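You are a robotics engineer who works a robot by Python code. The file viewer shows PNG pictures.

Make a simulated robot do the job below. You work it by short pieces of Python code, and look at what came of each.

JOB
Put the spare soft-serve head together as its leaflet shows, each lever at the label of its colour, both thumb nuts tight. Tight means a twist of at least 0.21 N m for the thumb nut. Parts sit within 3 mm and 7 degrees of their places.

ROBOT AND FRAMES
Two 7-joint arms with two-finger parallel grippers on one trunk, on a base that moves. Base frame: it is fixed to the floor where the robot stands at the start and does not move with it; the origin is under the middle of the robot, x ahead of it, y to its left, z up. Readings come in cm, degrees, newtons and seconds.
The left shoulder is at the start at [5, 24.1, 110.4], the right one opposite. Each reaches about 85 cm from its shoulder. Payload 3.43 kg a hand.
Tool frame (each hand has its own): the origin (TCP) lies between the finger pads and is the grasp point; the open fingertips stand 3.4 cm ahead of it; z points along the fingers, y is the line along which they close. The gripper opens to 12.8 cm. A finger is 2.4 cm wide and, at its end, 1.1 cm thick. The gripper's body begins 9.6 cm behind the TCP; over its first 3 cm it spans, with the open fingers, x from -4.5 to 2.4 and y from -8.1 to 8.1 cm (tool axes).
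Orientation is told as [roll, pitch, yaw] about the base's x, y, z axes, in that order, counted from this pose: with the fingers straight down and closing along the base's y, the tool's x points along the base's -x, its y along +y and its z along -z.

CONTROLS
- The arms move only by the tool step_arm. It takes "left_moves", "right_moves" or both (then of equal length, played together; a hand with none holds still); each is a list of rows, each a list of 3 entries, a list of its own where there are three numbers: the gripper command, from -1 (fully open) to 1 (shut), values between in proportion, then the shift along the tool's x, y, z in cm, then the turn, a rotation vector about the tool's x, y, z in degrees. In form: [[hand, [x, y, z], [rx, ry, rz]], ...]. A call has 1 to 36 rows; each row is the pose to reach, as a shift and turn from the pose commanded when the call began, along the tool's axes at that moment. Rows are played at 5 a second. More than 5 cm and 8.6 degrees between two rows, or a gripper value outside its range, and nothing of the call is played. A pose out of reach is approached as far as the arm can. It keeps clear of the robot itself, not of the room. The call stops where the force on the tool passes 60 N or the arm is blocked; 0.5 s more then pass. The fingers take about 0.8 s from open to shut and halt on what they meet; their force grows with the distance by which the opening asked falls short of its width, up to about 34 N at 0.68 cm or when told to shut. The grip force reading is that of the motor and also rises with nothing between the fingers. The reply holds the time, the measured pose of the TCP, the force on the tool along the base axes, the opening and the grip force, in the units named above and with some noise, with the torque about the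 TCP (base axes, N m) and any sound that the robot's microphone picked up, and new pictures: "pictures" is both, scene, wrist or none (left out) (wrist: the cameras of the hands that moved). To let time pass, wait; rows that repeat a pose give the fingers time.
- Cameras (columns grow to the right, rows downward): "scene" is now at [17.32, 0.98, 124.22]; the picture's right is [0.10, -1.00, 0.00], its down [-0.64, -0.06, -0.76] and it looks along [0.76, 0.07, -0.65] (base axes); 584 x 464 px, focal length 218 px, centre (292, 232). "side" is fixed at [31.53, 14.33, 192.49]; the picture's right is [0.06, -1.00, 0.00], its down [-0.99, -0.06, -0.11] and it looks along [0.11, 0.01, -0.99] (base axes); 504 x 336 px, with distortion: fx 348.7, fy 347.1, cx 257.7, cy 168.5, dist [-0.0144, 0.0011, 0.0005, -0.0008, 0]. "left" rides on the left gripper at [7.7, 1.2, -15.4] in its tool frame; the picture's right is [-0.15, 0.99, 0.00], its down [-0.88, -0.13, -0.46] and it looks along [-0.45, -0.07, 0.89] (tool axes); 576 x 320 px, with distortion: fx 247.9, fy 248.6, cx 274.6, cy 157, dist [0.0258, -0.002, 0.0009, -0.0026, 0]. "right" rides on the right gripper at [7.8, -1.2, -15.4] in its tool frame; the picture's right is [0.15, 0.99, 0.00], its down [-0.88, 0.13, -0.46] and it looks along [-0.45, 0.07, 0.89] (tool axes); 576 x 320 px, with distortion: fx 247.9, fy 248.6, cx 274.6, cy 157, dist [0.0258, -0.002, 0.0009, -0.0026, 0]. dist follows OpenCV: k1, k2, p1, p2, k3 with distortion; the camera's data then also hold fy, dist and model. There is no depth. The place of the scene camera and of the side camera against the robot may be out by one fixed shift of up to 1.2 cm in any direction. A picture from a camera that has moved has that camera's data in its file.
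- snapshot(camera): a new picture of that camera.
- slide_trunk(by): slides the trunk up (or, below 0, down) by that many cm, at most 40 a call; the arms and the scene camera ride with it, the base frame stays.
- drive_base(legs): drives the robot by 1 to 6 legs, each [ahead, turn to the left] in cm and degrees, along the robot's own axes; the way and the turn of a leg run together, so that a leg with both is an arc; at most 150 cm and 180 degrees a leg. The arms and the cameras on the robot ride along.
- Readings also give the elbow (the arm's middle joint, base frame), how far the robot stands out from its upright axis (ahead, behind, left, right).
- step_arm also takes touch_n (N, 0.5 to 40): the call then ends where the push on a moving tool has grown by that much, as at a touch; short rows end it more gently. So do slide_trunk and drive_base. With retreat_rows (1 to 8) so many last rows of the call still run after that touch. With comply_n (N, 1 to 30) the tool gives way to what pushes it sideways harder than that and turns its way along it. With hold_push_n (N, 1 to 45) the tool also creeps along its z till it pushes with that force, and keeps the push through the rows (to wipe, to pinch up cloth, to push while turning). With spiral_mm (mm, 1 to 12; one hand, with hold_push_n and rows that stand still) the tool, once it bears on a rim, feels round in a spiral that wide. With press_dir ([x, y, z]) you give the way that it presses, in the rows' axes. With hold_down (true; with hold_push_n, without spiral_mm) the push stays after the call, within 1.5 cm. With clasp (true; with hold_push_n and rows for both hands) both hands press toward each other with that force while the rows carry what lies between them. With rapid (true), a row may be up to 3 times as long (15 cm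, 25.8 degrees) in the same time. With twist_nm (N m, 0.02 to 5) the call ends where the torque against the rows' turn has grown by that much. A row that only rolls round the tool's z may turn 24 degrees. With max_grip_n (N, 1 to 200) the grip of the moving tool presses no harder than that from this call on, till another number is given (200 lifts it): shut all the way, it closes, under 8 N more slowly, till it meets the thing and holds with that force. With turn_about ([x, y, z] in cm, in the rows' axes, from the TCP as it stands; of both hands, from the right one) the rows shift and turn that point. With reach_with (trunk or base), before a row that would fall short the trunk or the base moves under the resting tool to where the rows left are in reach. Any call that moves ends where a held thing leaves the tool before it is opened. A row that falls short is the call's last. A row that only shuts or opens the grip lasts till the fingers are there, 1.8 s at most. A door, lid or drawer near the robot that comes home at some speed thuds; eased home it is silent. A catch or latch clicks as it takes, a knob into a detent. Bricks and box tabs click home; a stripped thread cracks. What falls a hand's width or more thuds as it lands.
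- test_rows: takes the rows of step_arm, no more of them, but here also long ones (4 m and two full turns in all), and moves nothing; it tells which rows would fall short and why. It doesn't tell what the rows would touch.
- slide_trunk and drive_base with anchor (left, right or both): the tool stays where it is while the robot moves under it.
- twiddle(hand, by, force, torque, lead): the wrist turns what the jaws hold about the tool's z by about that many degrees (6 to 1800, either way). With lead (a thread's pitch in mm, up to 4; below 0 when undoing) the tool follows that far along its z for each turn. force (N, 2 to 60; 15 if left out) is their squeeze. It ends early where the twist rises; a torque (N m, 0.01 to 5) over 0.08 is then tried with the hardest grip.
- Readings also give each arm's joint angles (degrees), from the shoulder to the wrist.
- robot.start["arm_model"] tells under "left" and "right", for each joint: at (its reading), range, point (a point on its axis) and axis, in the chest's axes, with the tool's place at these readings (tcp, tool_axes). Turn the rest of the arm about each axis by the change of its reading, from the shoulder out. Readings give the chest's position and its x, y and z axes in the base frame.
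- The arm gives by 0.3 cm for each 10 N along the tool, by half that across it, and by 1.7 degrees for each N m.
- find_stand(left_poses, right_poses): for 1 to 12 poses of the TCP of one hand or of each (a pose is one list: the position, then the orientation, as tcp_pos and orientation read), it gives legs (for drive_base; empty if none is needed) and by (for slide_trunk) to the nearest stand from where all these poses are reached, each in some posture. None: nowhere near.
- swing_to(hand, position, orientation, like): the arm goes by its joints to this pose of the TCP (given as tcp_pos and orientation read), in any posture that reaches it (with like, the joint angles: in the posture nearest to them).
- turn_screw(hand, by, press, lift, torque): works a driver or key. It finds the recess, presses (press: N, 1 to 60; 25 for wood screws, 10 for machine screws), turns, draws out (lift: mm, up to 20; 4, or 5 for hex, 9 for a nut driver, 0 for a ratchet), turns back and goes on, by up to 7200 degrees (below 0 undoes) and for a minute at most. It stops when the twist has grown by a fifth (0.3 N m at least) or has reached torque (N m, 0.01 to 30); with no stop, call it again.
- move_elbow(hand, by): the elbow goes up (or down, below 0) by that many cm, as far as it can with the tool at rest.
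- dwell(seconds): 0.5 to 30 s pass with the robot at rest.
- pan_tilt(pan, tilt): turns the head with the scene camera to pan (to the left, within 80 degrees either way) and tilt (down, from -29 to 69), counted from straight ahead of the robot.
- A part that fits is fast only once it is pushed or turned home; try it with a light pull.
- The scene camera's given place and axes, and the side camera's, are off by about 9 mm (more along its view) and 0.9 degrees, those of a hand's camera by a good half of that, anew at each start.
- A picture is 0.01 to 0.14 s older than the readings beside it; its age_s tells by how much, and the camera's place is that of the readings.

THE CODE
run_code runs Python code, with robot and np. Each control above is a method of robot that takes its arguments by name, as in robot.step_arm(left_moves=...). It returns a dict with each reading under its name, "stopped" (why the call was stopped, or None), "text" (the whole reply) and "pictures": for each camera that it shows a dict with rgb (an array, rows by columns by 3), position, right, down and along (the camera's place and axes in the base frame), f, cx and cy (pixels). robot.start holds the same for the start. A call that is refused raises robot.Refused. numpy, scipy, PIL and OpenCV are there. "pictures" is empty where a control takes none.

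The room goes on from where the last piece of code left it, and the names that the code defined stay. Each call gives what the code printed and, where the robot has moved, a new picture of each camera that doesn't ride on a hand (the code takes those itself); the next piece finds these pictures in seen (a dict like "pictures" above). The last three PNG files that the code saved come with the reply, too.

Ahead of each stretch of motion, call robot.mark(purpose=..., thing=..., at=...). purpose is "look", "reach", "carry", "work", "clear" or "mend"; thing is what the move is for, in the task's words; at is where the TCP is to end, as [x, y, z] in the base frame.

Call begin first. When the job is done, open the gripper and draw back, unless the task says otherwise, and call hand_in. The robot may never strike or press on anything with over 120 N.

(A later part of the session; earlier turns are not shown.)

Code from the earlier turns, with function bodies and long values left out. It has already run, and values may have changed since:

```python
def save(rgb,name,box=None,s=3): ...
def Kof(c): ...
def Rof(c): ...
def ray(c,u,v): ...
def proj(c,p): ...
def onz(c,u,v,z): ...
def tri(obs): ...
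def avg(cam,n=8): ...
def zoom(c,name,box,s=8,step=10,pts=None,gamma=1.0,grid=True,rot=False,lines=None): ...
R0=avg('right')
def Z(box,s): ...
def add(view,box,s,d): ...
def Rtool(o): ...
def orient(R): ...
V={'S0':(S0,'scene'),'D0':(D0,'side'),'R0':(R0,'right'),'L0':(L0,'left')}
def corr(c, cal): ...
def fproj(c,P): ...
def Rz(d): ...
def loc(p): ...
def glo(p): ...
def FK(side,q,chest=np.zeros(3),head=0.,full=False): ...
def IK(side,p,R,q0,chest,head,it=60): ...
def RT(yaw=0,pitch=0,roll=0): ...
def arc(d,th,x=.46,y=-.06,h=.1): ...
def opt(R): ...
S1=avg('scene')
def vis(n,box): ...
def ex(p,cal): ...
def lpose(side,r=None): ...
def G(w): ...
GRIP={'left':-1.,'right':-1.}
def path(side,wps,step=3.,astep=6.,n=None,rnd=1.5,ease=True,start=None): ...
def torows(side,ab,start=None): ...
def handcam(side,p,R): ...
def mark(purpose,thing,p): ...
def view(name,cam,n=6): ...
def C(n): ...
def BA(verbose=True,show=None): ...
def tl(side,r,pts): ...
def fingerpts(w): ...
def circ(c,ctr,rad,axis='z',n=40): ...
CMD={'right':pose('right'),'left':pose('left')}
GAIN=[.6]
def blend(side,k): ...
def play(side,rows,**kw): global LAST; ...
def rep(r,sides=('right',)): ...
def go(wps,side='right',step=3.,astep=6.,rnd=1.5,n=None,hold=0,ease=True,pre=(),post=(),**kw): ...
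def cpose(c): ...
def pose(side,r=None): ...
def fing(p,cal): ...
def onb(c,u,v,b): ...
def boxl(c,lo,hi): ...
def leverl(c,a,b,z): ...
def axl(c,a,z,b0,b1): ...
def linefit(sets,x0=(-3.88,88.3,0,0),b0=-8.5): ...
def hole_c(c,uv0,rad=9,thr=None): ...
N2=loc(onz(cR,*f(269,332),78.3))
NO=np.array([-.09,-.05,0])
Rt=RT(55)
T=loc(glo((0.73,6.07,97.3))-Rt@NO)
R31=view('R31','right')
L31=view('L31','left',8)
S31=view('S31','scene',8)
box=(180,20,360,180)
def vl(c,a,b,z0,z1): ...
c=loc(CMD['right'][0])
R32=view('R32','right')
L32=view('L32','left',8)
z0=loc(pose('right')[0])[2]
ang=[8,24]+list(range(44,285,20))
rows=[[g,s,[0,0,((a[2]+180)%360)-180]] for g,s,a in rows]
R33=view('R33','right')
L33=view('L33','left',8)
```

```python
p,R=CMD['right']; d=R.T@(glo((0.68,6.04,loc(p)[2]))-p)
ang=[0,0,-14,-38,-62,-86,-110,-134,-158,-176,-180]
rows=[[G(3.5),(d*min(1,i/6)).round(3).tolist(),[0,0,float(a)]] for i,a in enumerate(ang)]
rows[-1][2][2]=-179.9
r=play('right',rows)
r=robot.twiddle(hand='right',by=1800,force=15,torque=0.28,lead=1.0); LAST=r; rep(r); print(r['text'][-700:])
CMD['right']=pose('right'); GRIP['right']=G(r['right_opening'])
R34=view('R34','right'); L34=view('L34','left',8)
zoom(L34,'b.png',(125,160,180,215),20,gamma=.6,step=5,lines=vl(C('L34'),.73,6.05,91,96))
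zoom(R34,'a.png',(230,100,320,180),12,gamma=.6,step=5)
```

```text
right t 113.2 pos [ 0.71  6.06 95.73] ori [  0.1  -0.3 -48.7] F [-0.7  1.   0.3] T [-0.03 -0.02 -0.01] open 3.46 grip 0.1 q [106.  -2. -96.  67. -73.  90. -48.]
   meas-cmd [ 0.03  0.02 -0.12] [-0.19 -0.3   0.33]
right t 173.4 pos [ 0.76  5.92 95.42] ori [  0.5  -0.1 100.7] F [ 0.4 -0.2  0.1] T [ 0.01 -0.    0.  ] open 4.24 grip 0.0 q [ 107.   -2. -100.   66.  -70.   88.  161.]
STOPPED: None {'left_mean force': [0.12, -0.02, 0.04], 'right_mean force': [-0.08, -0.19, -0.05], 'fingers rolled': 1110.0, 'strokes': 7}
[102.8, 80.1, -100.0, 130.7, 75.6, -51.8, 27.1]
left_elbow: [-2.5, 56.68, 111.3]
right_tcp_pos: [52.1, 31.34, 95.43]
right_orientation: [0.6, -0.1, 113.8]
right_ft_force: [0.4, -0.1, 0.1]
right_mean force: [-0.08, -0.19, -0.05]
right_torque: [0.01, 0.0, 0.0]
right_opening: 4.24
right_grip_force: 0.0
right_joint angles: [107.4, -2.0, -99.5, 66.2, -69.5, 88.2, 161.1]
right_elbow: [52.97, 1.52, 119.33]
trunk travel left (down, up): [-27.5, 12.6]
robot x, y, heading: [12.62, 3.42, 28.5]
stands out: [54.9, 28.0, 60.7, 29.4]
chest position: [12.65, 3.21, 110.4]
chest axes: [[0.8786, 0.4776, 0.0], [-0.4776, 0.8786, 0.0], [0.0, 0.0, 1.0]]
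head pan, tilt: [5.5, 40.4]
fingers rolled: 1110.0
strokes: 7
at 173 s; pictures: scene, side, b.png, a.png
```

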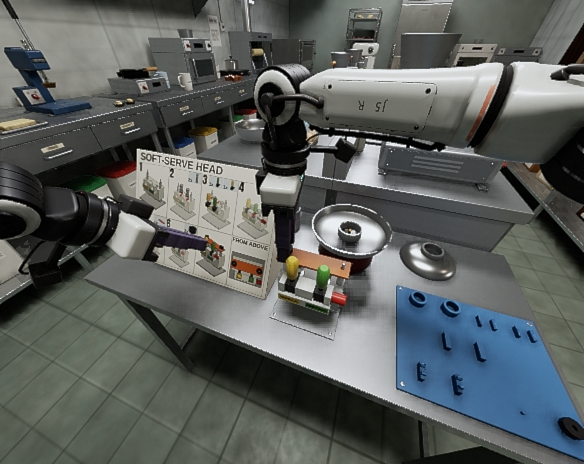

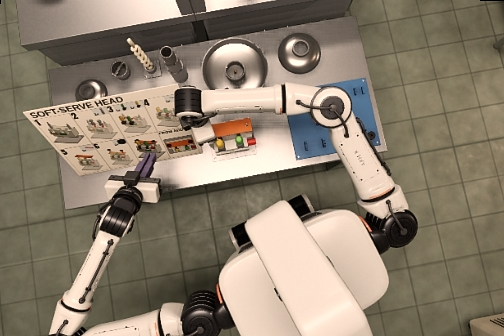

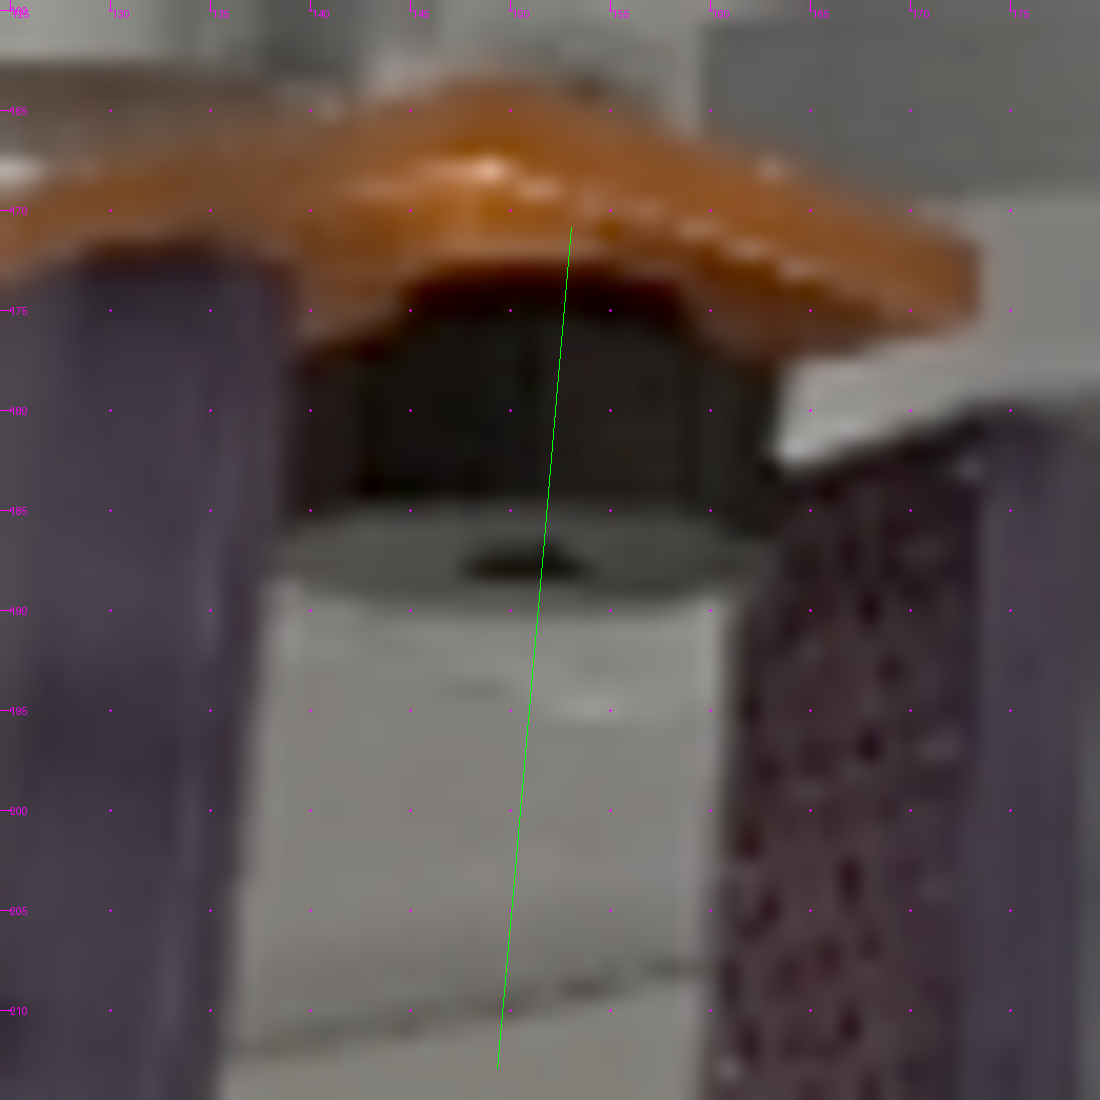

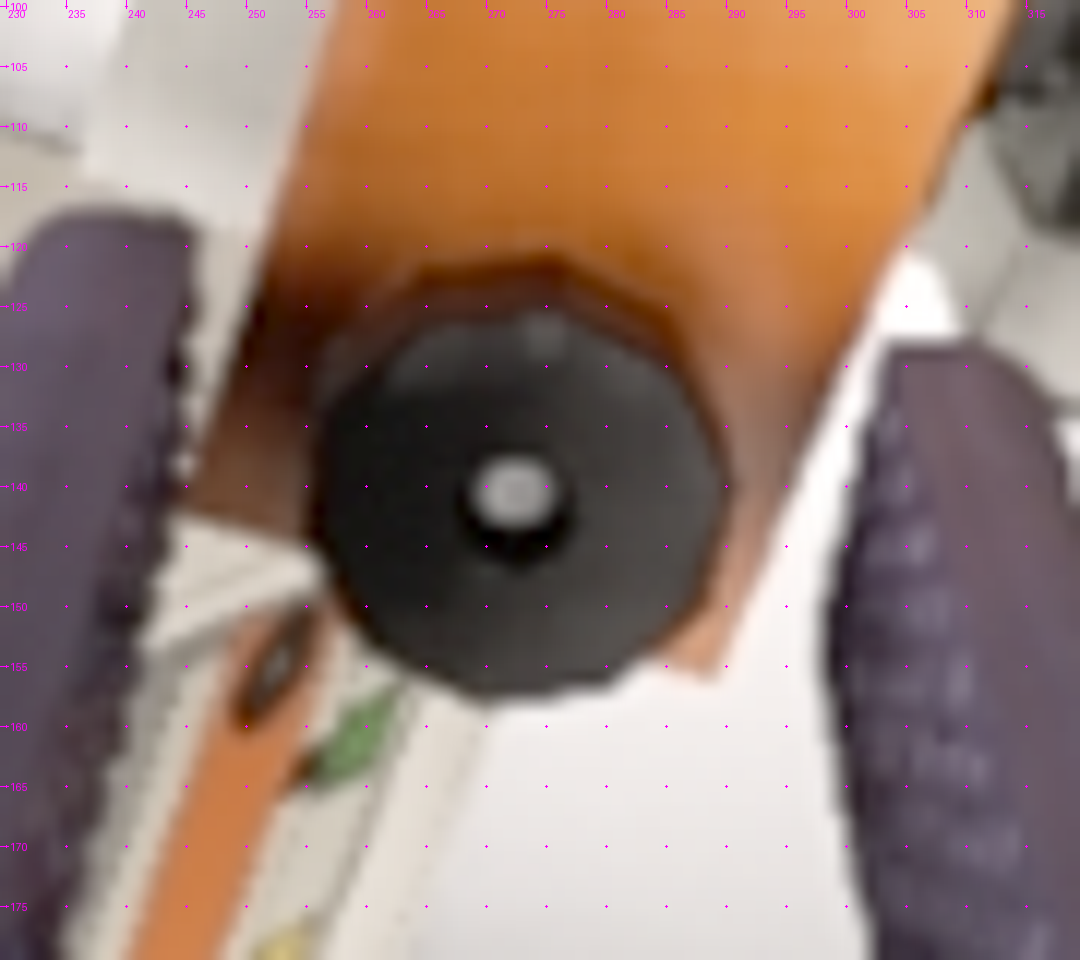

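```python
print(r['text'][:120])
r=robot.twiddle(hand='right',by=720,force=15,torque=0.28,lead=1.0); LAST=r; rep(r); print(r['text'][:200]); print(r['text'][-250:])
CMD['right']=pose('right'); GRIP['right']=G(r['right_opening'])
R35=view('R35','right'); L35=view('L35','left',8)
zoom(L35,'b.png',(125,160,180,215),20,gamma=.6,step=5,lines=vl(C('L35'),.73,6.05,91,96))
zoom(R35,'a.png',(230,100,320,180),12,gamma=.6,step=5)
```

```text
clock: 173.4
left_tcp_pos: [41.75, 47.28, 94.72]
left_orientation: [0.1, -42.1, -0.9]
left_ft_force: [1.1, -0.8, -0.2]
l
right t 206.5 pos [ 0.85  6.04 95.52] ori [ -0.3  -0.2 -74.1] F [ 0.9 -0.1 -0.3] T [0.04 0.   0.01] open 4.28 grip 0.1 q [100.  -2. -88.  66. -82.  96. -22.]
STOPPED: the twist at the wrist rose to the torque asked for {'left_mean force': [0.08, 0.03, -0.24], 'right_mean force': [0.0, -0.06, -0.11], 'fingers rolled': 174.0, 'strokes': 4}
clock: 206.5
left_tcp_pos: [41.75, 47.28, 94.72]
left_orientation: [0.1, -42.1, -0.9]
left_ft_force: [-0.2, -0.6, 0.8]
left_mean force: [0.08, 0.03, -0.24]
left_torque: [-0.04, 0.0, -0.01]
left_openin
0, 60.7, 29.3]
chest position: [12.65, 3.21, 110.4]
chest axes: [[0.8786, 0.4776, 0.0], [-0.4776, 0.8786, 0.0], [0.0, 0.0, 1.0]]
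head pan, tilt: [5.5, 40.4]
fingers rolled: 174.0
strokes: 4
stopped: the twist at the wrist rose to the torque asked for
at 207 s; pictures: scene, side, b.png, a.png
```

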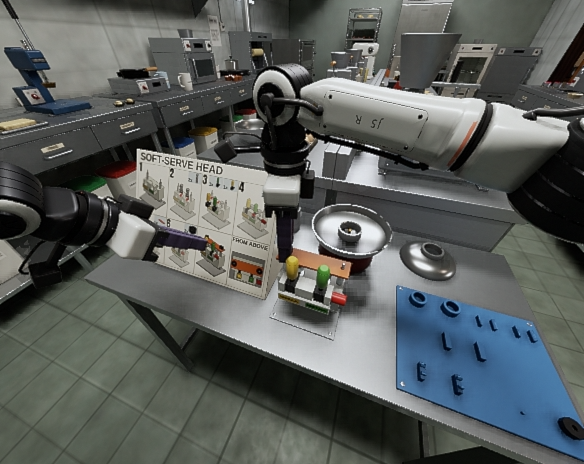

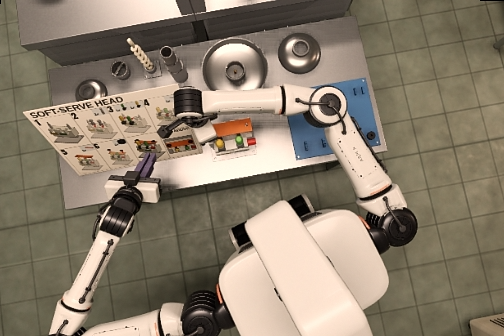

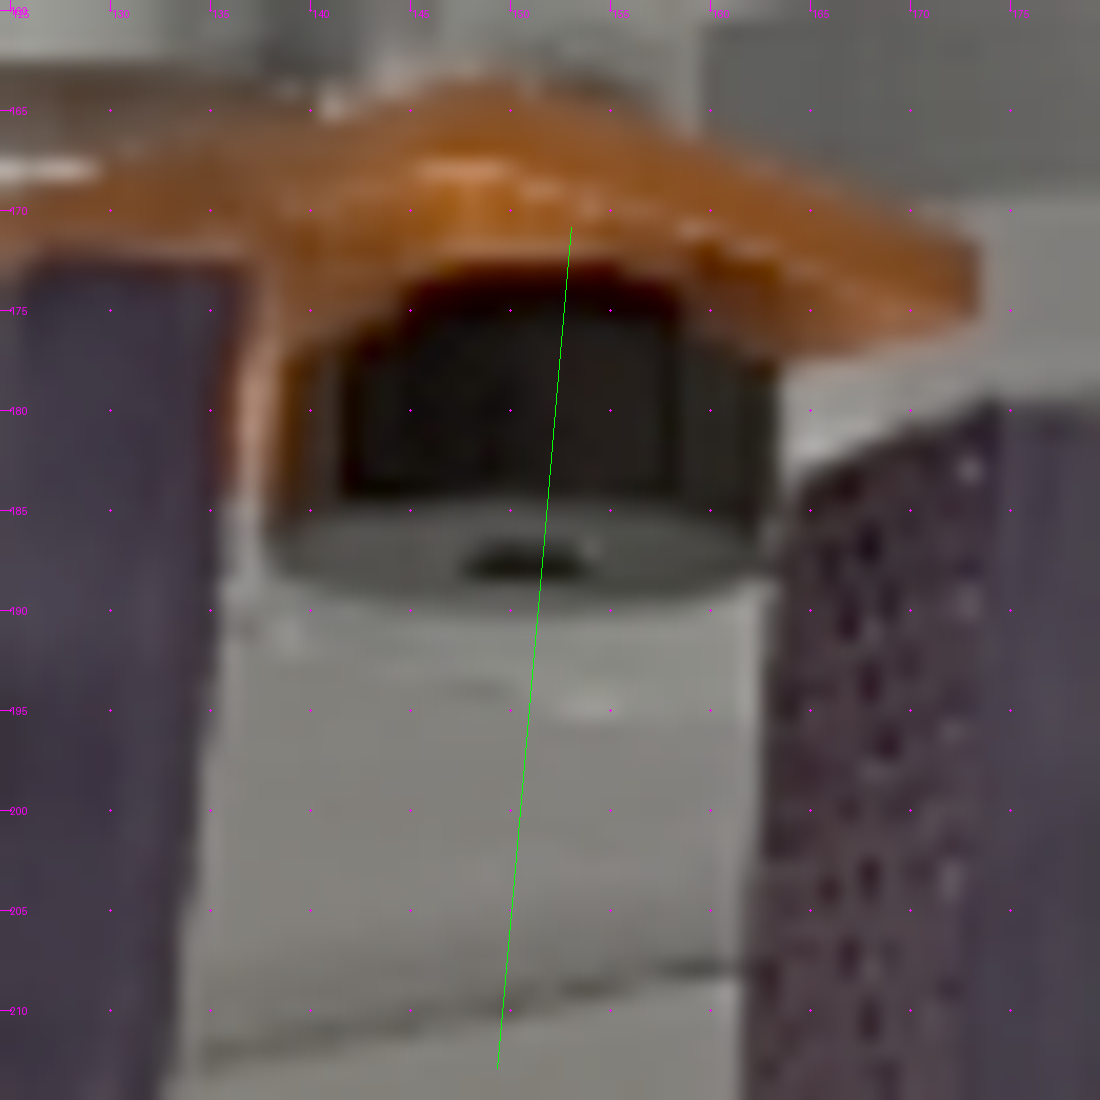

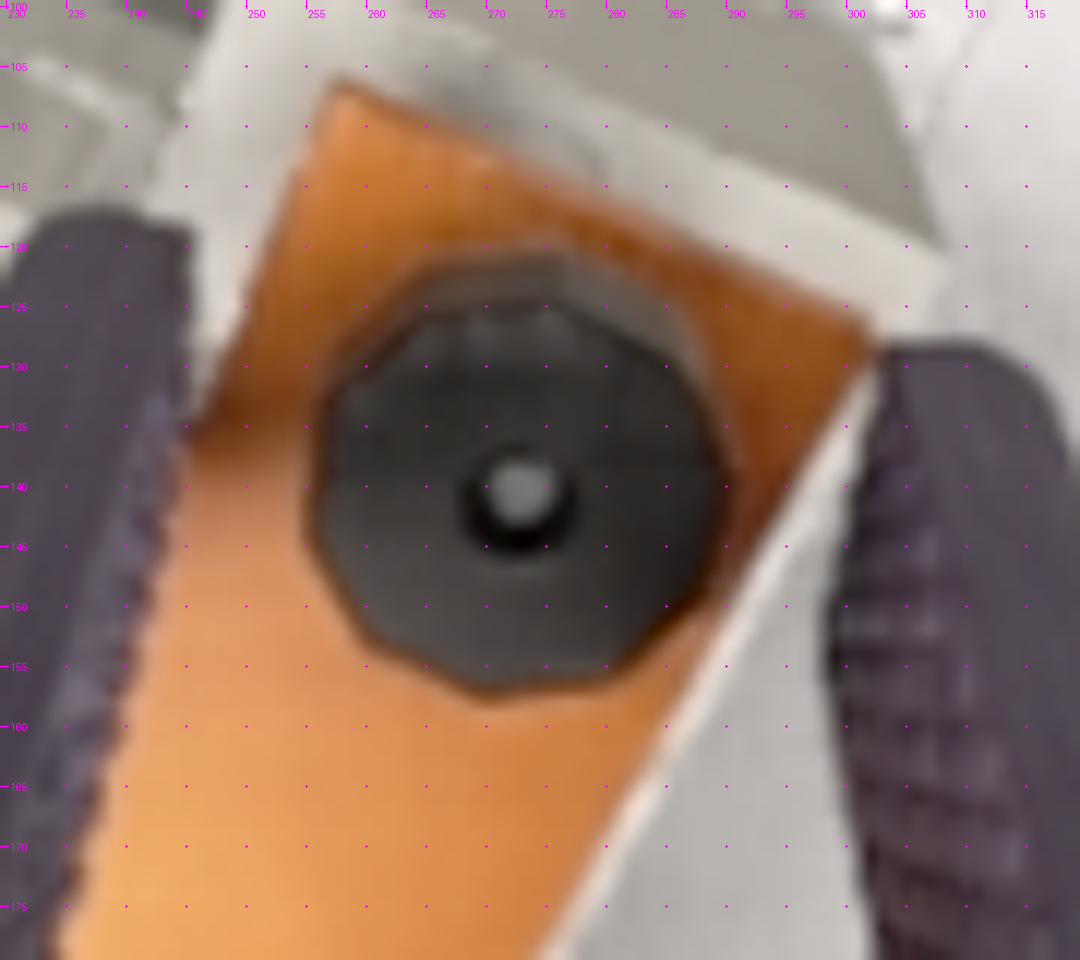

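```python
r=play('right',[[1.0,[0,0,0],[0,0,0]]],max_grip_n=200)
y0=lpose('right')[1][2]; T0=np.array(r['right_torque'])
r=play('right',[[1.0,[0,0,0],[0,0,.8*i]] for i in range(1,13)],twist_nm=0.27)
print('turned',y0-lpose('right')[1][2],'torque',r['right_torque'],T0)
```

```text
right t 207.5 pos [ 0.85  6.05 95.53] ori [ -0.3  -0.2 -74.1] F [1.1 0.6 0.8] T [-0.    0.08  0.1 ] open 2.65 grip 34.0 q [100.  -2. -88.  66. -82.  96. -22.]
STOPPED: None {'left_mean force': [0.04, -0.13, 0.2], 'right_mean force': [-0.12, 0.0, -0.26]}
   meas-cmd [-0.  0.  0.] [ 0.01 -0.03 -0.  ]
right t 208.6 pos [ 0.75  6.   95.41] ori [ -0.2  -0.1 -75.6] F [0.2 0.5 1.3] T [ 0.05  0.13 -0.07] open 2.65 grip 33.7 q [100.  -2. -88.  66. -82.  96. -20.]
STOPPED: stopped in row 4 (right hand): the torque grew by the amount asked; the commanded pose is now the measured one {'stopped in row 4 (right hand)': 'the torque grew by the amount asked; the commanded pose is now the measured one'}
   meas-cmd [-0.09 -0.04 -0.11] [ 0.08 -0.01  8.07]
turned 1.5232040649899687 torque [0.02, 0.14, -0.07] [-0.02  0.08  0.1 ]
at 209 s; pictures: scene, side
```

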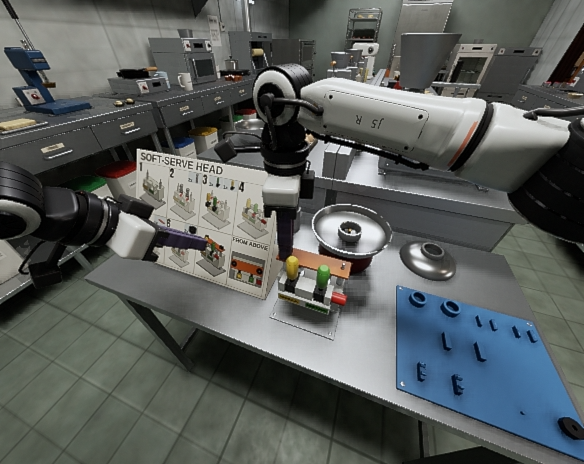

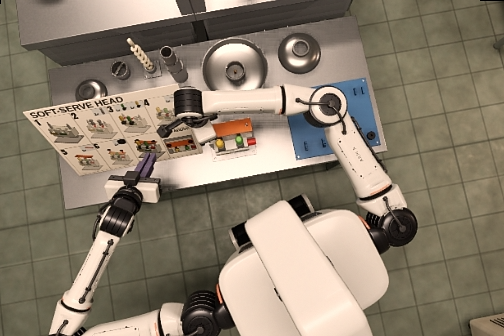

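```python
f=Z((150,60),8); cR=C('R29')
for uv in[(403,385),(352,452),(280,462),(190,425),(135,345),(135,280),(185,208),(270,192),(355,228),(400,305)]:
    d=loc(onz(cR,*f(*uv),78.3))-N2; print(round(np.degrees(np.arctan2(d[1],d[0]))%36,1),round(np.hypot(d[0],d[1]),2),end=' | ')
D1=avg('side',8); V['D1']=(D1,'side')
zoom(D1,'a.png',(340,122,385,150),30,gamma=.6,step=5,lines=[circ(C('D0'),N2,1.38)])
zoom(S1,'b.png',(550,405,584,448),25,gamma=.5,step=5)
zoom(R0,'c.png',(220,158,275,185),25,gamma=.5,step=5)
print(); print(loc(onz(C('D0'),370.75,130.75,77.4)))
```

```text
4.2 1.36 | 0.5 1.39 | 4.3 1.35 | 0.1 1.36 | 33.1 1.36 | 4.7 1.32 | 35.7 1.34 | 35.1 1.38 | 0.7 1.43 | 2.9 1.36 | 
[ -5.513 -46.29   77.4  ]
at 209 s; pictures: a.png, b.png, c.png
```

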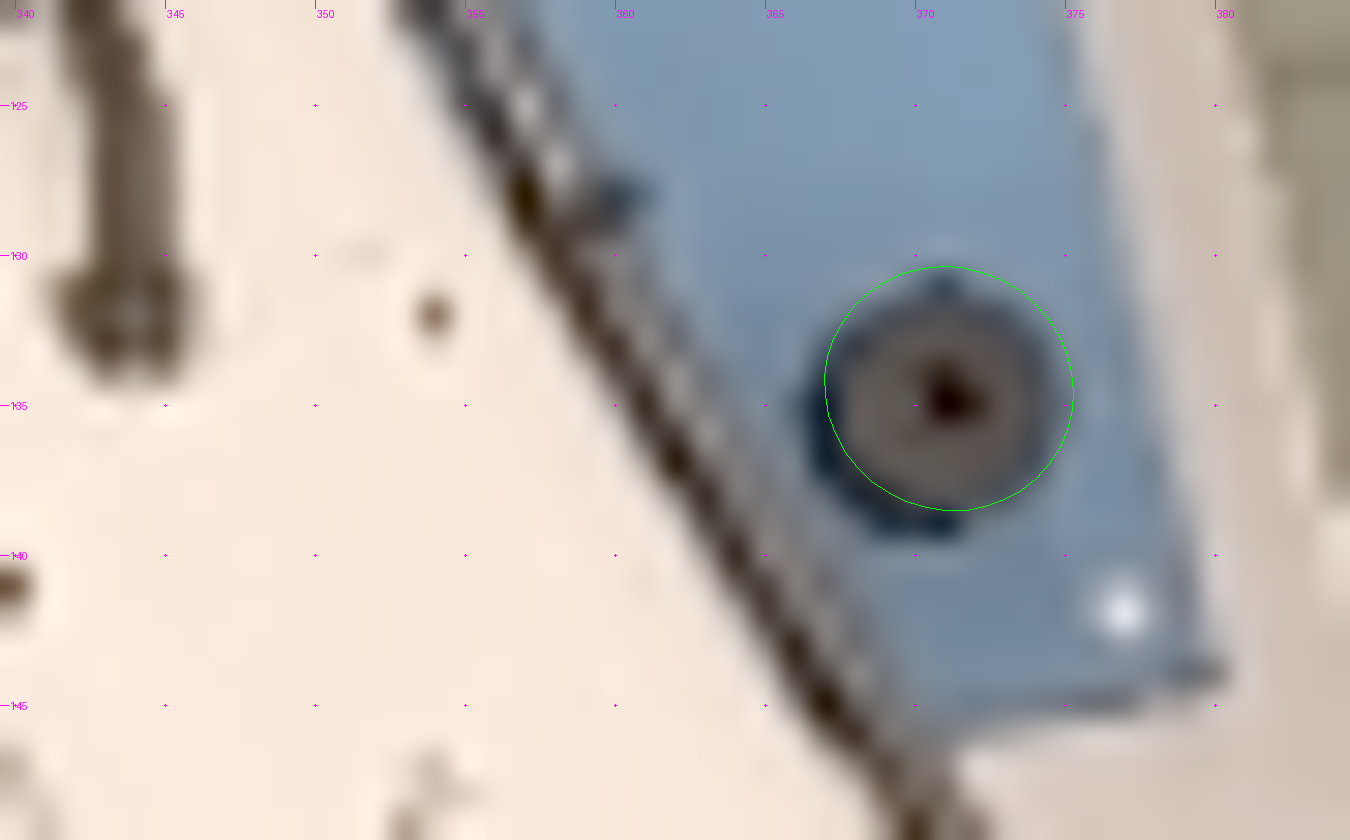

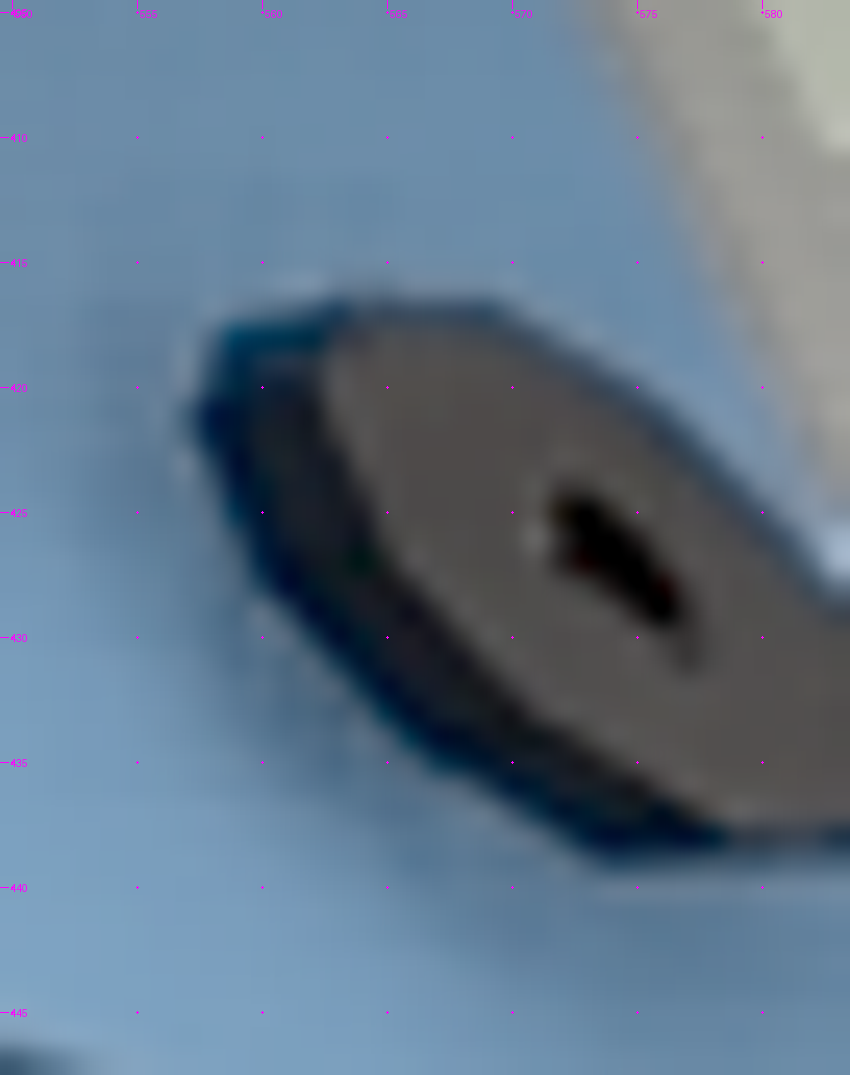

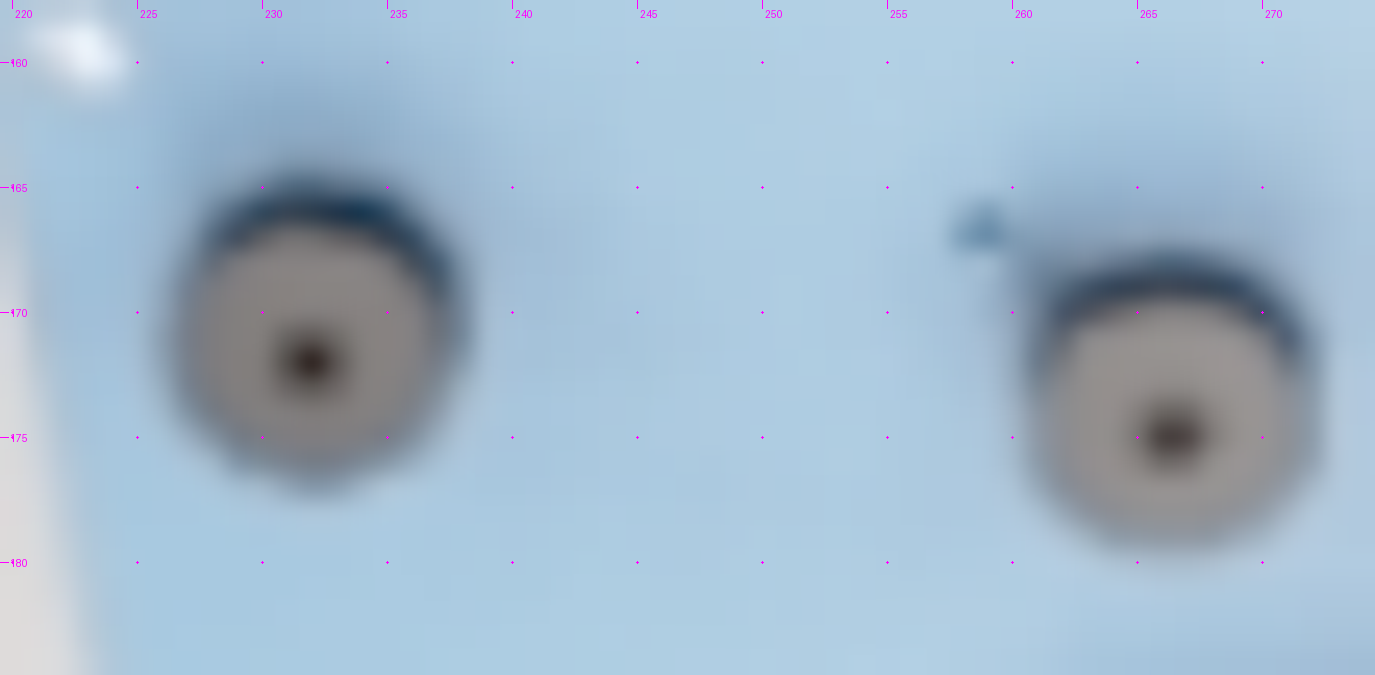

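```python
c=loc(CMD['right'][0])
mark("clear","first thumb nut",(c[0],c[1],100))
GAIN[0]=.4
r=go([((c[0],c[1],100.0),None,None)],step=2.2,ease=False,pre=[G(3.6),G(3.6)])
mark("reach","second thumb nut",(N2[0],N2[1],80.8))
wps=[((0.3,-8,100.3),RT(-56),G(3.8)),((N2[0],N2[1]+.15,88),RT(-2),G(4.2)),((N2[0],N2[1]+.15,82.6),RT(1.5),G(4.2))]
ab=path('right',wps,3.4,7,rnd=2,start=CMD['right']); t=robot.test_rows(right_moves=torows('right',ab,CMD['right'])); print(t['text'])
if 'every row' in t['text']:
    r=go(wps,step=3.4,astep=7,rnd=2)
    R36=view('R36','right'); L36=view('L36','left')
    box=(230,95,320,175); zoom(R36,'a.png',box,12,gamma=.6,step=5,pts=fproj(C('R36'),glo(N2)))
    zoom(L36,'c.png',(30,125,190,230),9,gamma=.8,rot=True,grid=False)
```

```text
right t 210.4 pos [  0.54   5.99 100.04] ori [ -0.2  -0.1 -74.9] F [ 0.   0.5 -1.6] T [-0.02 -0.01 -0.01] open 3.59 grip 0.0 q [104.  -3. -85.  63. -79. 100. -22.]
   meas-cmd [-0.22 -0.01  0.04] [ 0.02 -0.04  0.71]
every row is in reach
right t 215.0 pos [ -6.63 -45.86  82.55] ori [-0.2  0.2  1.9] F [-0.4 -0.4  0. ] T [ 0.03 -0.02 -0.02] open 4.17 grip 0.0 q [  81.  102.  -91.  131.  -95.   81. -138.]
   meas-cmd [ 0.27 -0.19 -0.05] [-0.28  0.09  0.39]
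at 215 s; pictures: scene, side, a.png, c.png
```

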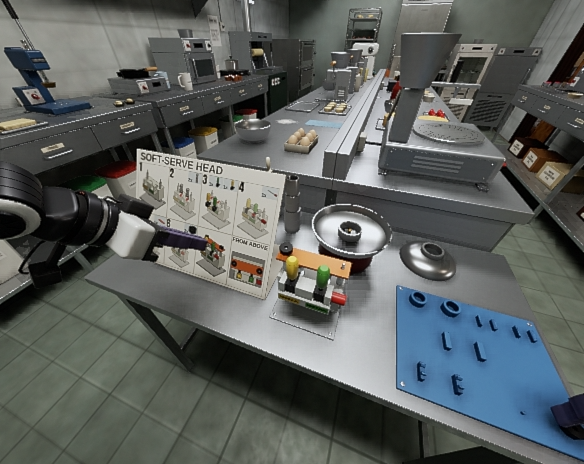

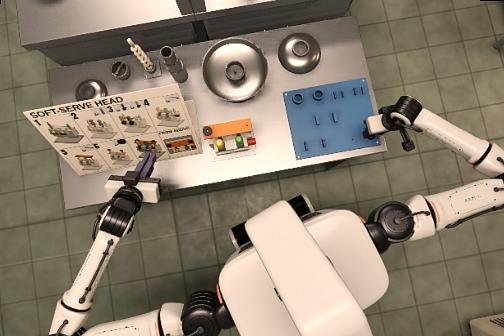

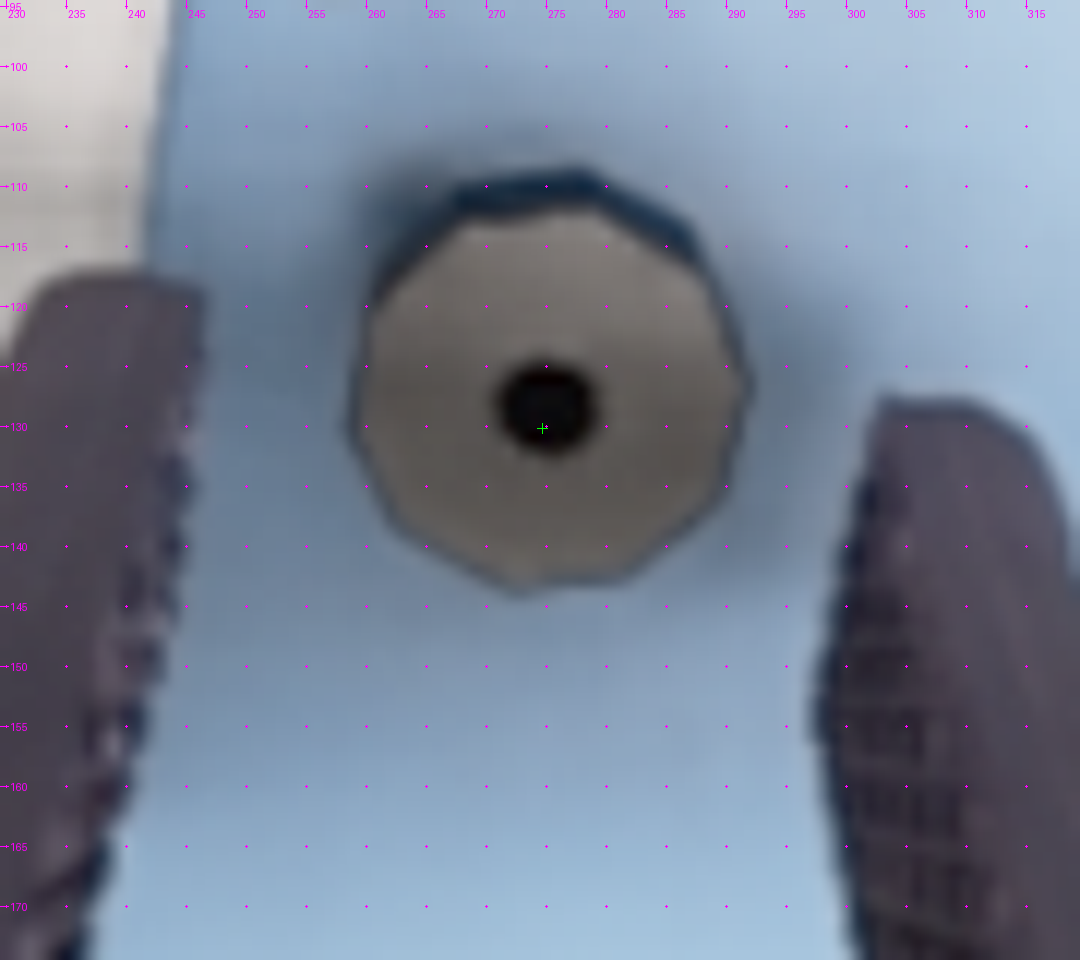

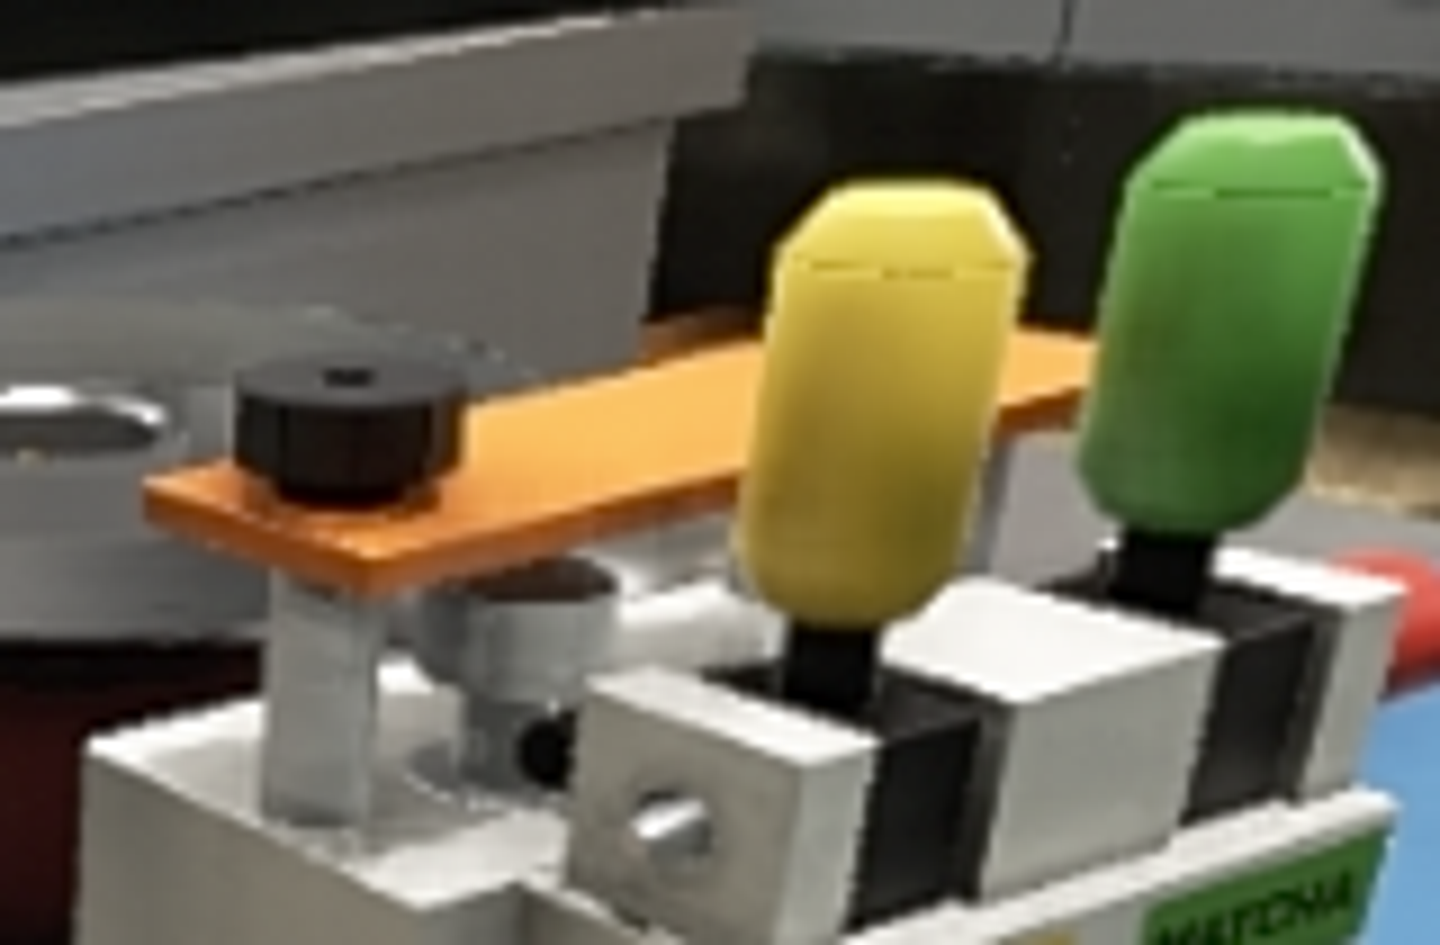

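```python
N2b=loc(onz(C('R36'),*Z((230,95),12)(548,409),78.3)); c=loc(CMD['right'][0]); m=loc(pose('right')[0]); print(N2b,c,m)
e=(m-c)*.6
mark("reach","second thumb nut",(N2b[0],N2b[1],80.8))
r=go([((N2b[0]-e[0],N2b[1]-e[1]+.05,81.7),RT(1.5),G(3.8)),((N2b[0]-e[0],N2b[1]-e[1]+.05,80.78),RT(1.5),G(3.5))],step=1.0,post=[1.0])
R37=view('R37','right'); GN=cpose(R37)
def darkc(c,uv0,rad=7):
    g=c['rgb'].astype(float).mean(2); u0,v0=int(round(uv0[0])),int(round(uv0[1])); w=g[v0-rad:v0+rad+1,u0-rad:u0+rad+1]
    bg=np.median(np.r_[w[0],w[-1],w[:,0],w[:,-1]]); lo=np.percentile(w,8); mm=np.clip((lo+.65*(bg-lo)-w)/(.4*(bg-lo)),0,1)
    yy,xx=np.mgrid[-rad:rad+1,-rad:rad+1]; return np.array([u0+(mm*xx).sum()/mm.sum(),v0+(mm*yy).sum()/mm.sum()])
uv=darkc(R37,(272.5,142)); NO2=GN[1].T@(onz(C('R37'),*uv,78.3)-GN[0]); print(uv,NO2)
box=(230,100,320,180); zoom(R37,'a.png',box,10,gamma=.6,step=5,pts=uv)
if 2.5<r['right_opening']<2.85 and np.hypot(*NO2[:2])<.35:
    Rt=RT(58); T=loc(glo((0.73,-5.56,94.7))-Rt@NO2); print(T)
    mark("carry","second thumb nut",(T[0],T[1],T[2]-1.4))
    c=loc(CMD['right'][0])
    r=go([((c[0],c[1],84.5),RT(1.5),None),((-2.5,-32,95.5),RT(16),None),((T[0]+.3,-11,99.3),RT(50),None),((T[0],T[1],98.8),Rt,None),(T,Rt,None)],step=3,rnd=1.3)
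    R38=view('R38','right'); L38=view('L38','left',8); S38=view('S38','scene',8)
    box=(190,20,370,190); zoom(R38,'b.png',box,7,gamma=.7,pts=list(vis('R38',box).values()))
    zoom(S38,'c.png',(322,238,365,285),22,gamma=.7,step=5,lines=vl(C('S38'),.73,-5.57,91,96))
```

```text
[ -7.051 -45.811  78.3  ] [ -6.824 -45.729  82.586] [ -6.634 -45.861  82.553]
right t 216.6 pos [ -7.02 -45.64  80.94] ori [-0.1 -0.2  1.8] F [-0.7 -1.2  1.2] T [-0.05  0.    0.  ] open 2.71 grip 34.3 q [  78.  102.  -93.  131.  -98.   78. -136.]
   meas-cmd [0.14 0.05 0.16] [-0.04 -0.19  0.27]
[272.735 141.351] [-0.034 -0.038  2.642]
[ 0.68  -5.569 97.342]
right t 220.8 pos [ 0.61 -5.56 97.47] ori [ 0.4 -0.1 58.2] F [-0.6 -0.4  0.3] T [ 0.02 -0.01 -0.01] open 2.71 grip 33.4 q [ 100.   20.  -83.   91.  -80.  100. -150.]
   meas-cmd [-0.07  0.01  0.13] [0.19 0.32 0.24]
at 221 s; pictures: scene, side, a.png, b.png, c.png
```

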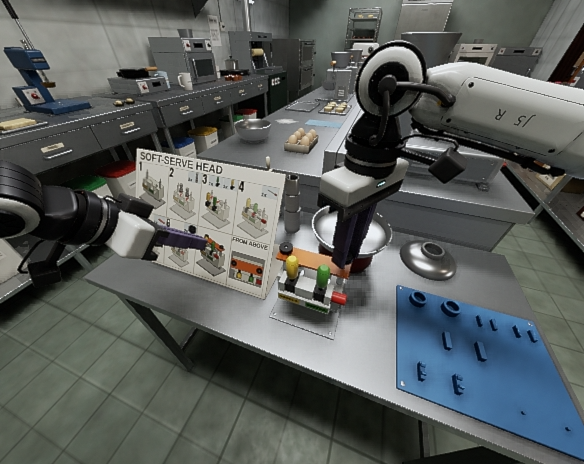

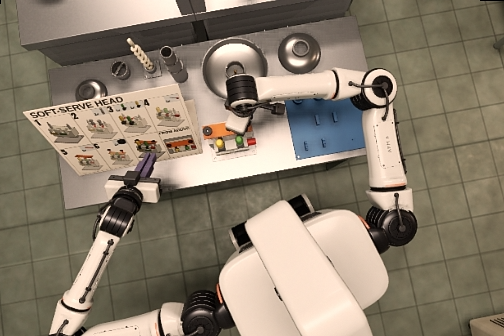

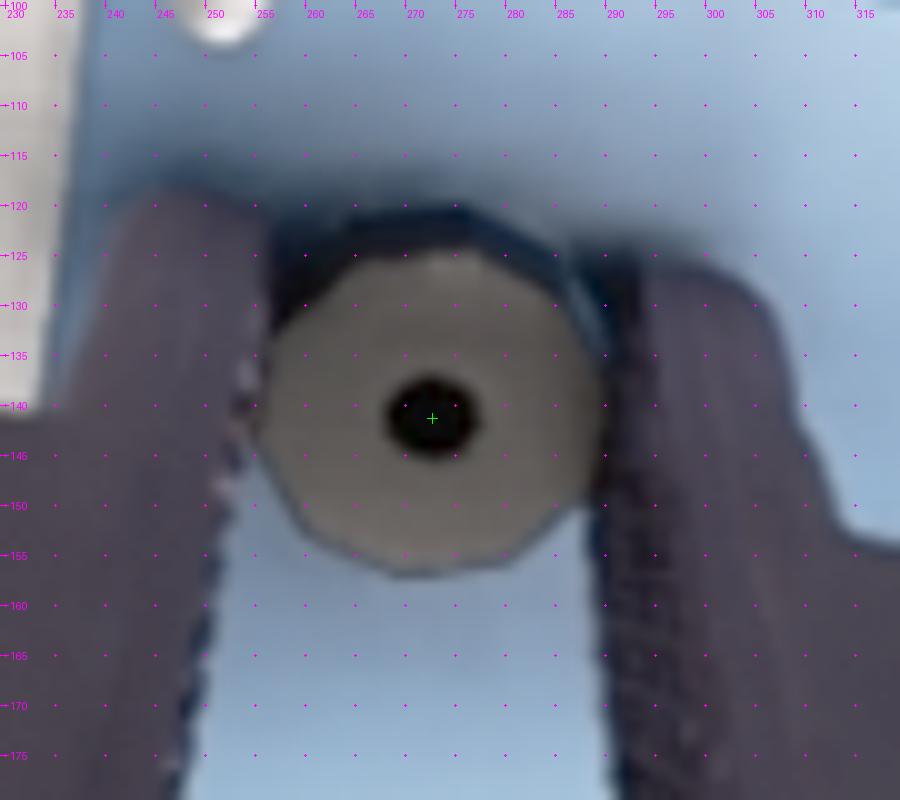

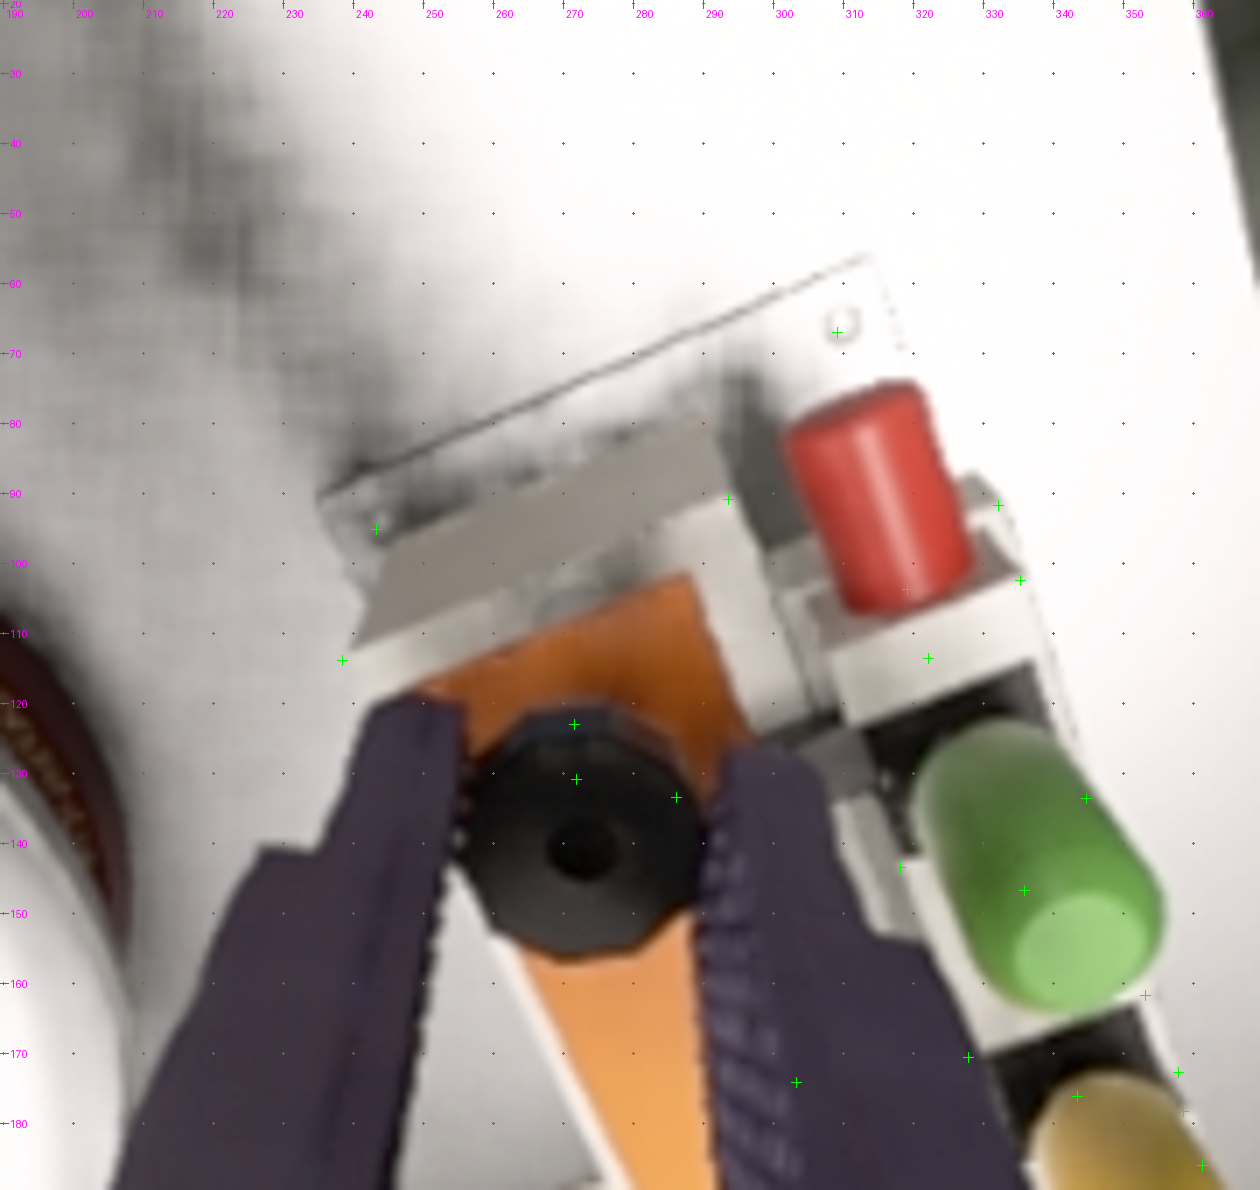

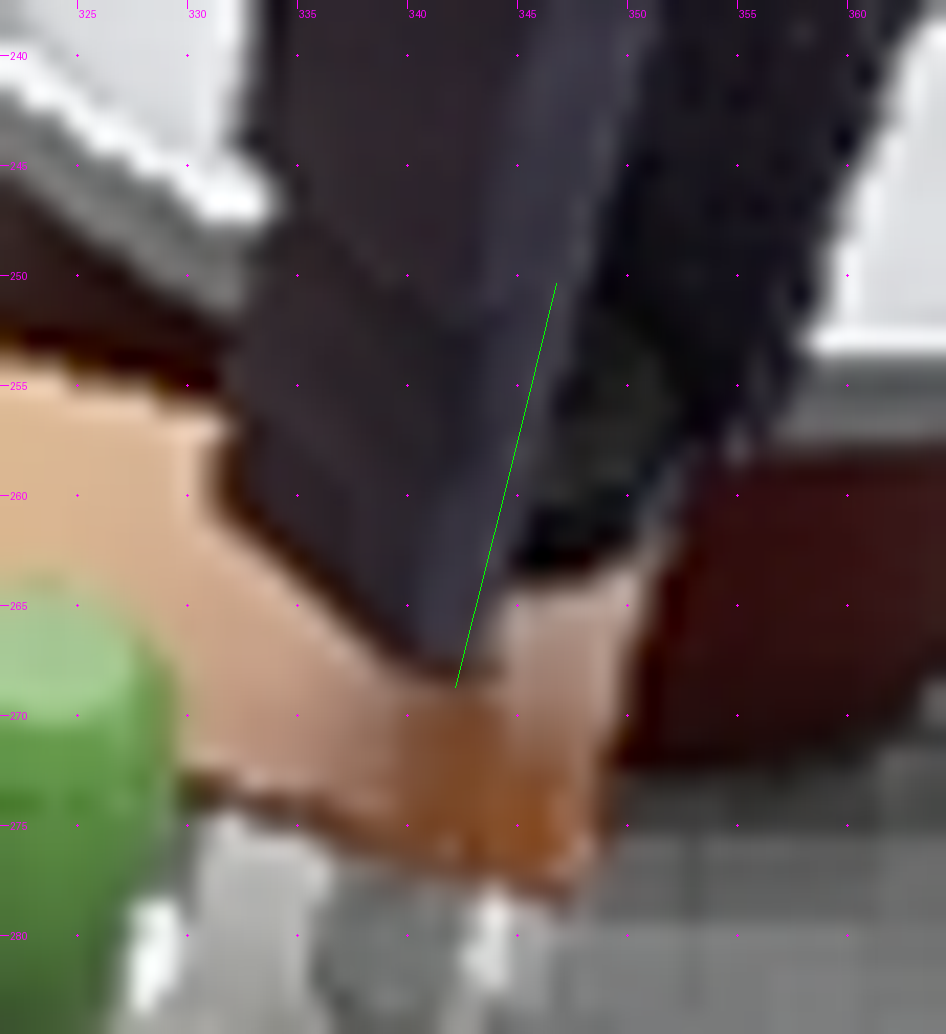

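```python
c=loc(CMD['right'][0]); print(c)
mark("work","second thumb nut onto the right stud",(0.6,-5.65,96.0))
r=go([((c[0]-.05,c[1]-.09,c[2]-.2),None,None),((c[0]-.05,c[1]-.09,95.55),None,None)],step=.25,rnd=.05,ease=False,touch_n=3)
R39=view('R39','right')
zoom(R39,'a.png',(230,90,330,180),10,gamma=.6,step=5,pts=list(vis('R39',(230,90,330,180)).values()))
```

```text
[ 0.662 -5.566 97.373]
right t 222.9 pos [ 0.73 -5.61 96.09] ori [ 0.4 -0.  58.3] F [0.5 0.2 0.1] T [0.06 0.1  0.02] open 2.7 grip 33.6 q [  98.   21.  -84.   92.  -82.   99. -150.]
STOPPED: stopped in row 8 (right hand): the force on the tool changed by as much as was asked; the commanded pose now lies on the row's line, as far along as the tool got {'stopped in row 8 (right hand)': "the force on the tool changed by as much as was asked; the commanded pose now lies on the row's line, as far along as the tool got"}
   meas-cmd [0.11 0.05 0.54] [0.1  0.32 0.21]
at 223 s; pictures: scene, side, a.png
```

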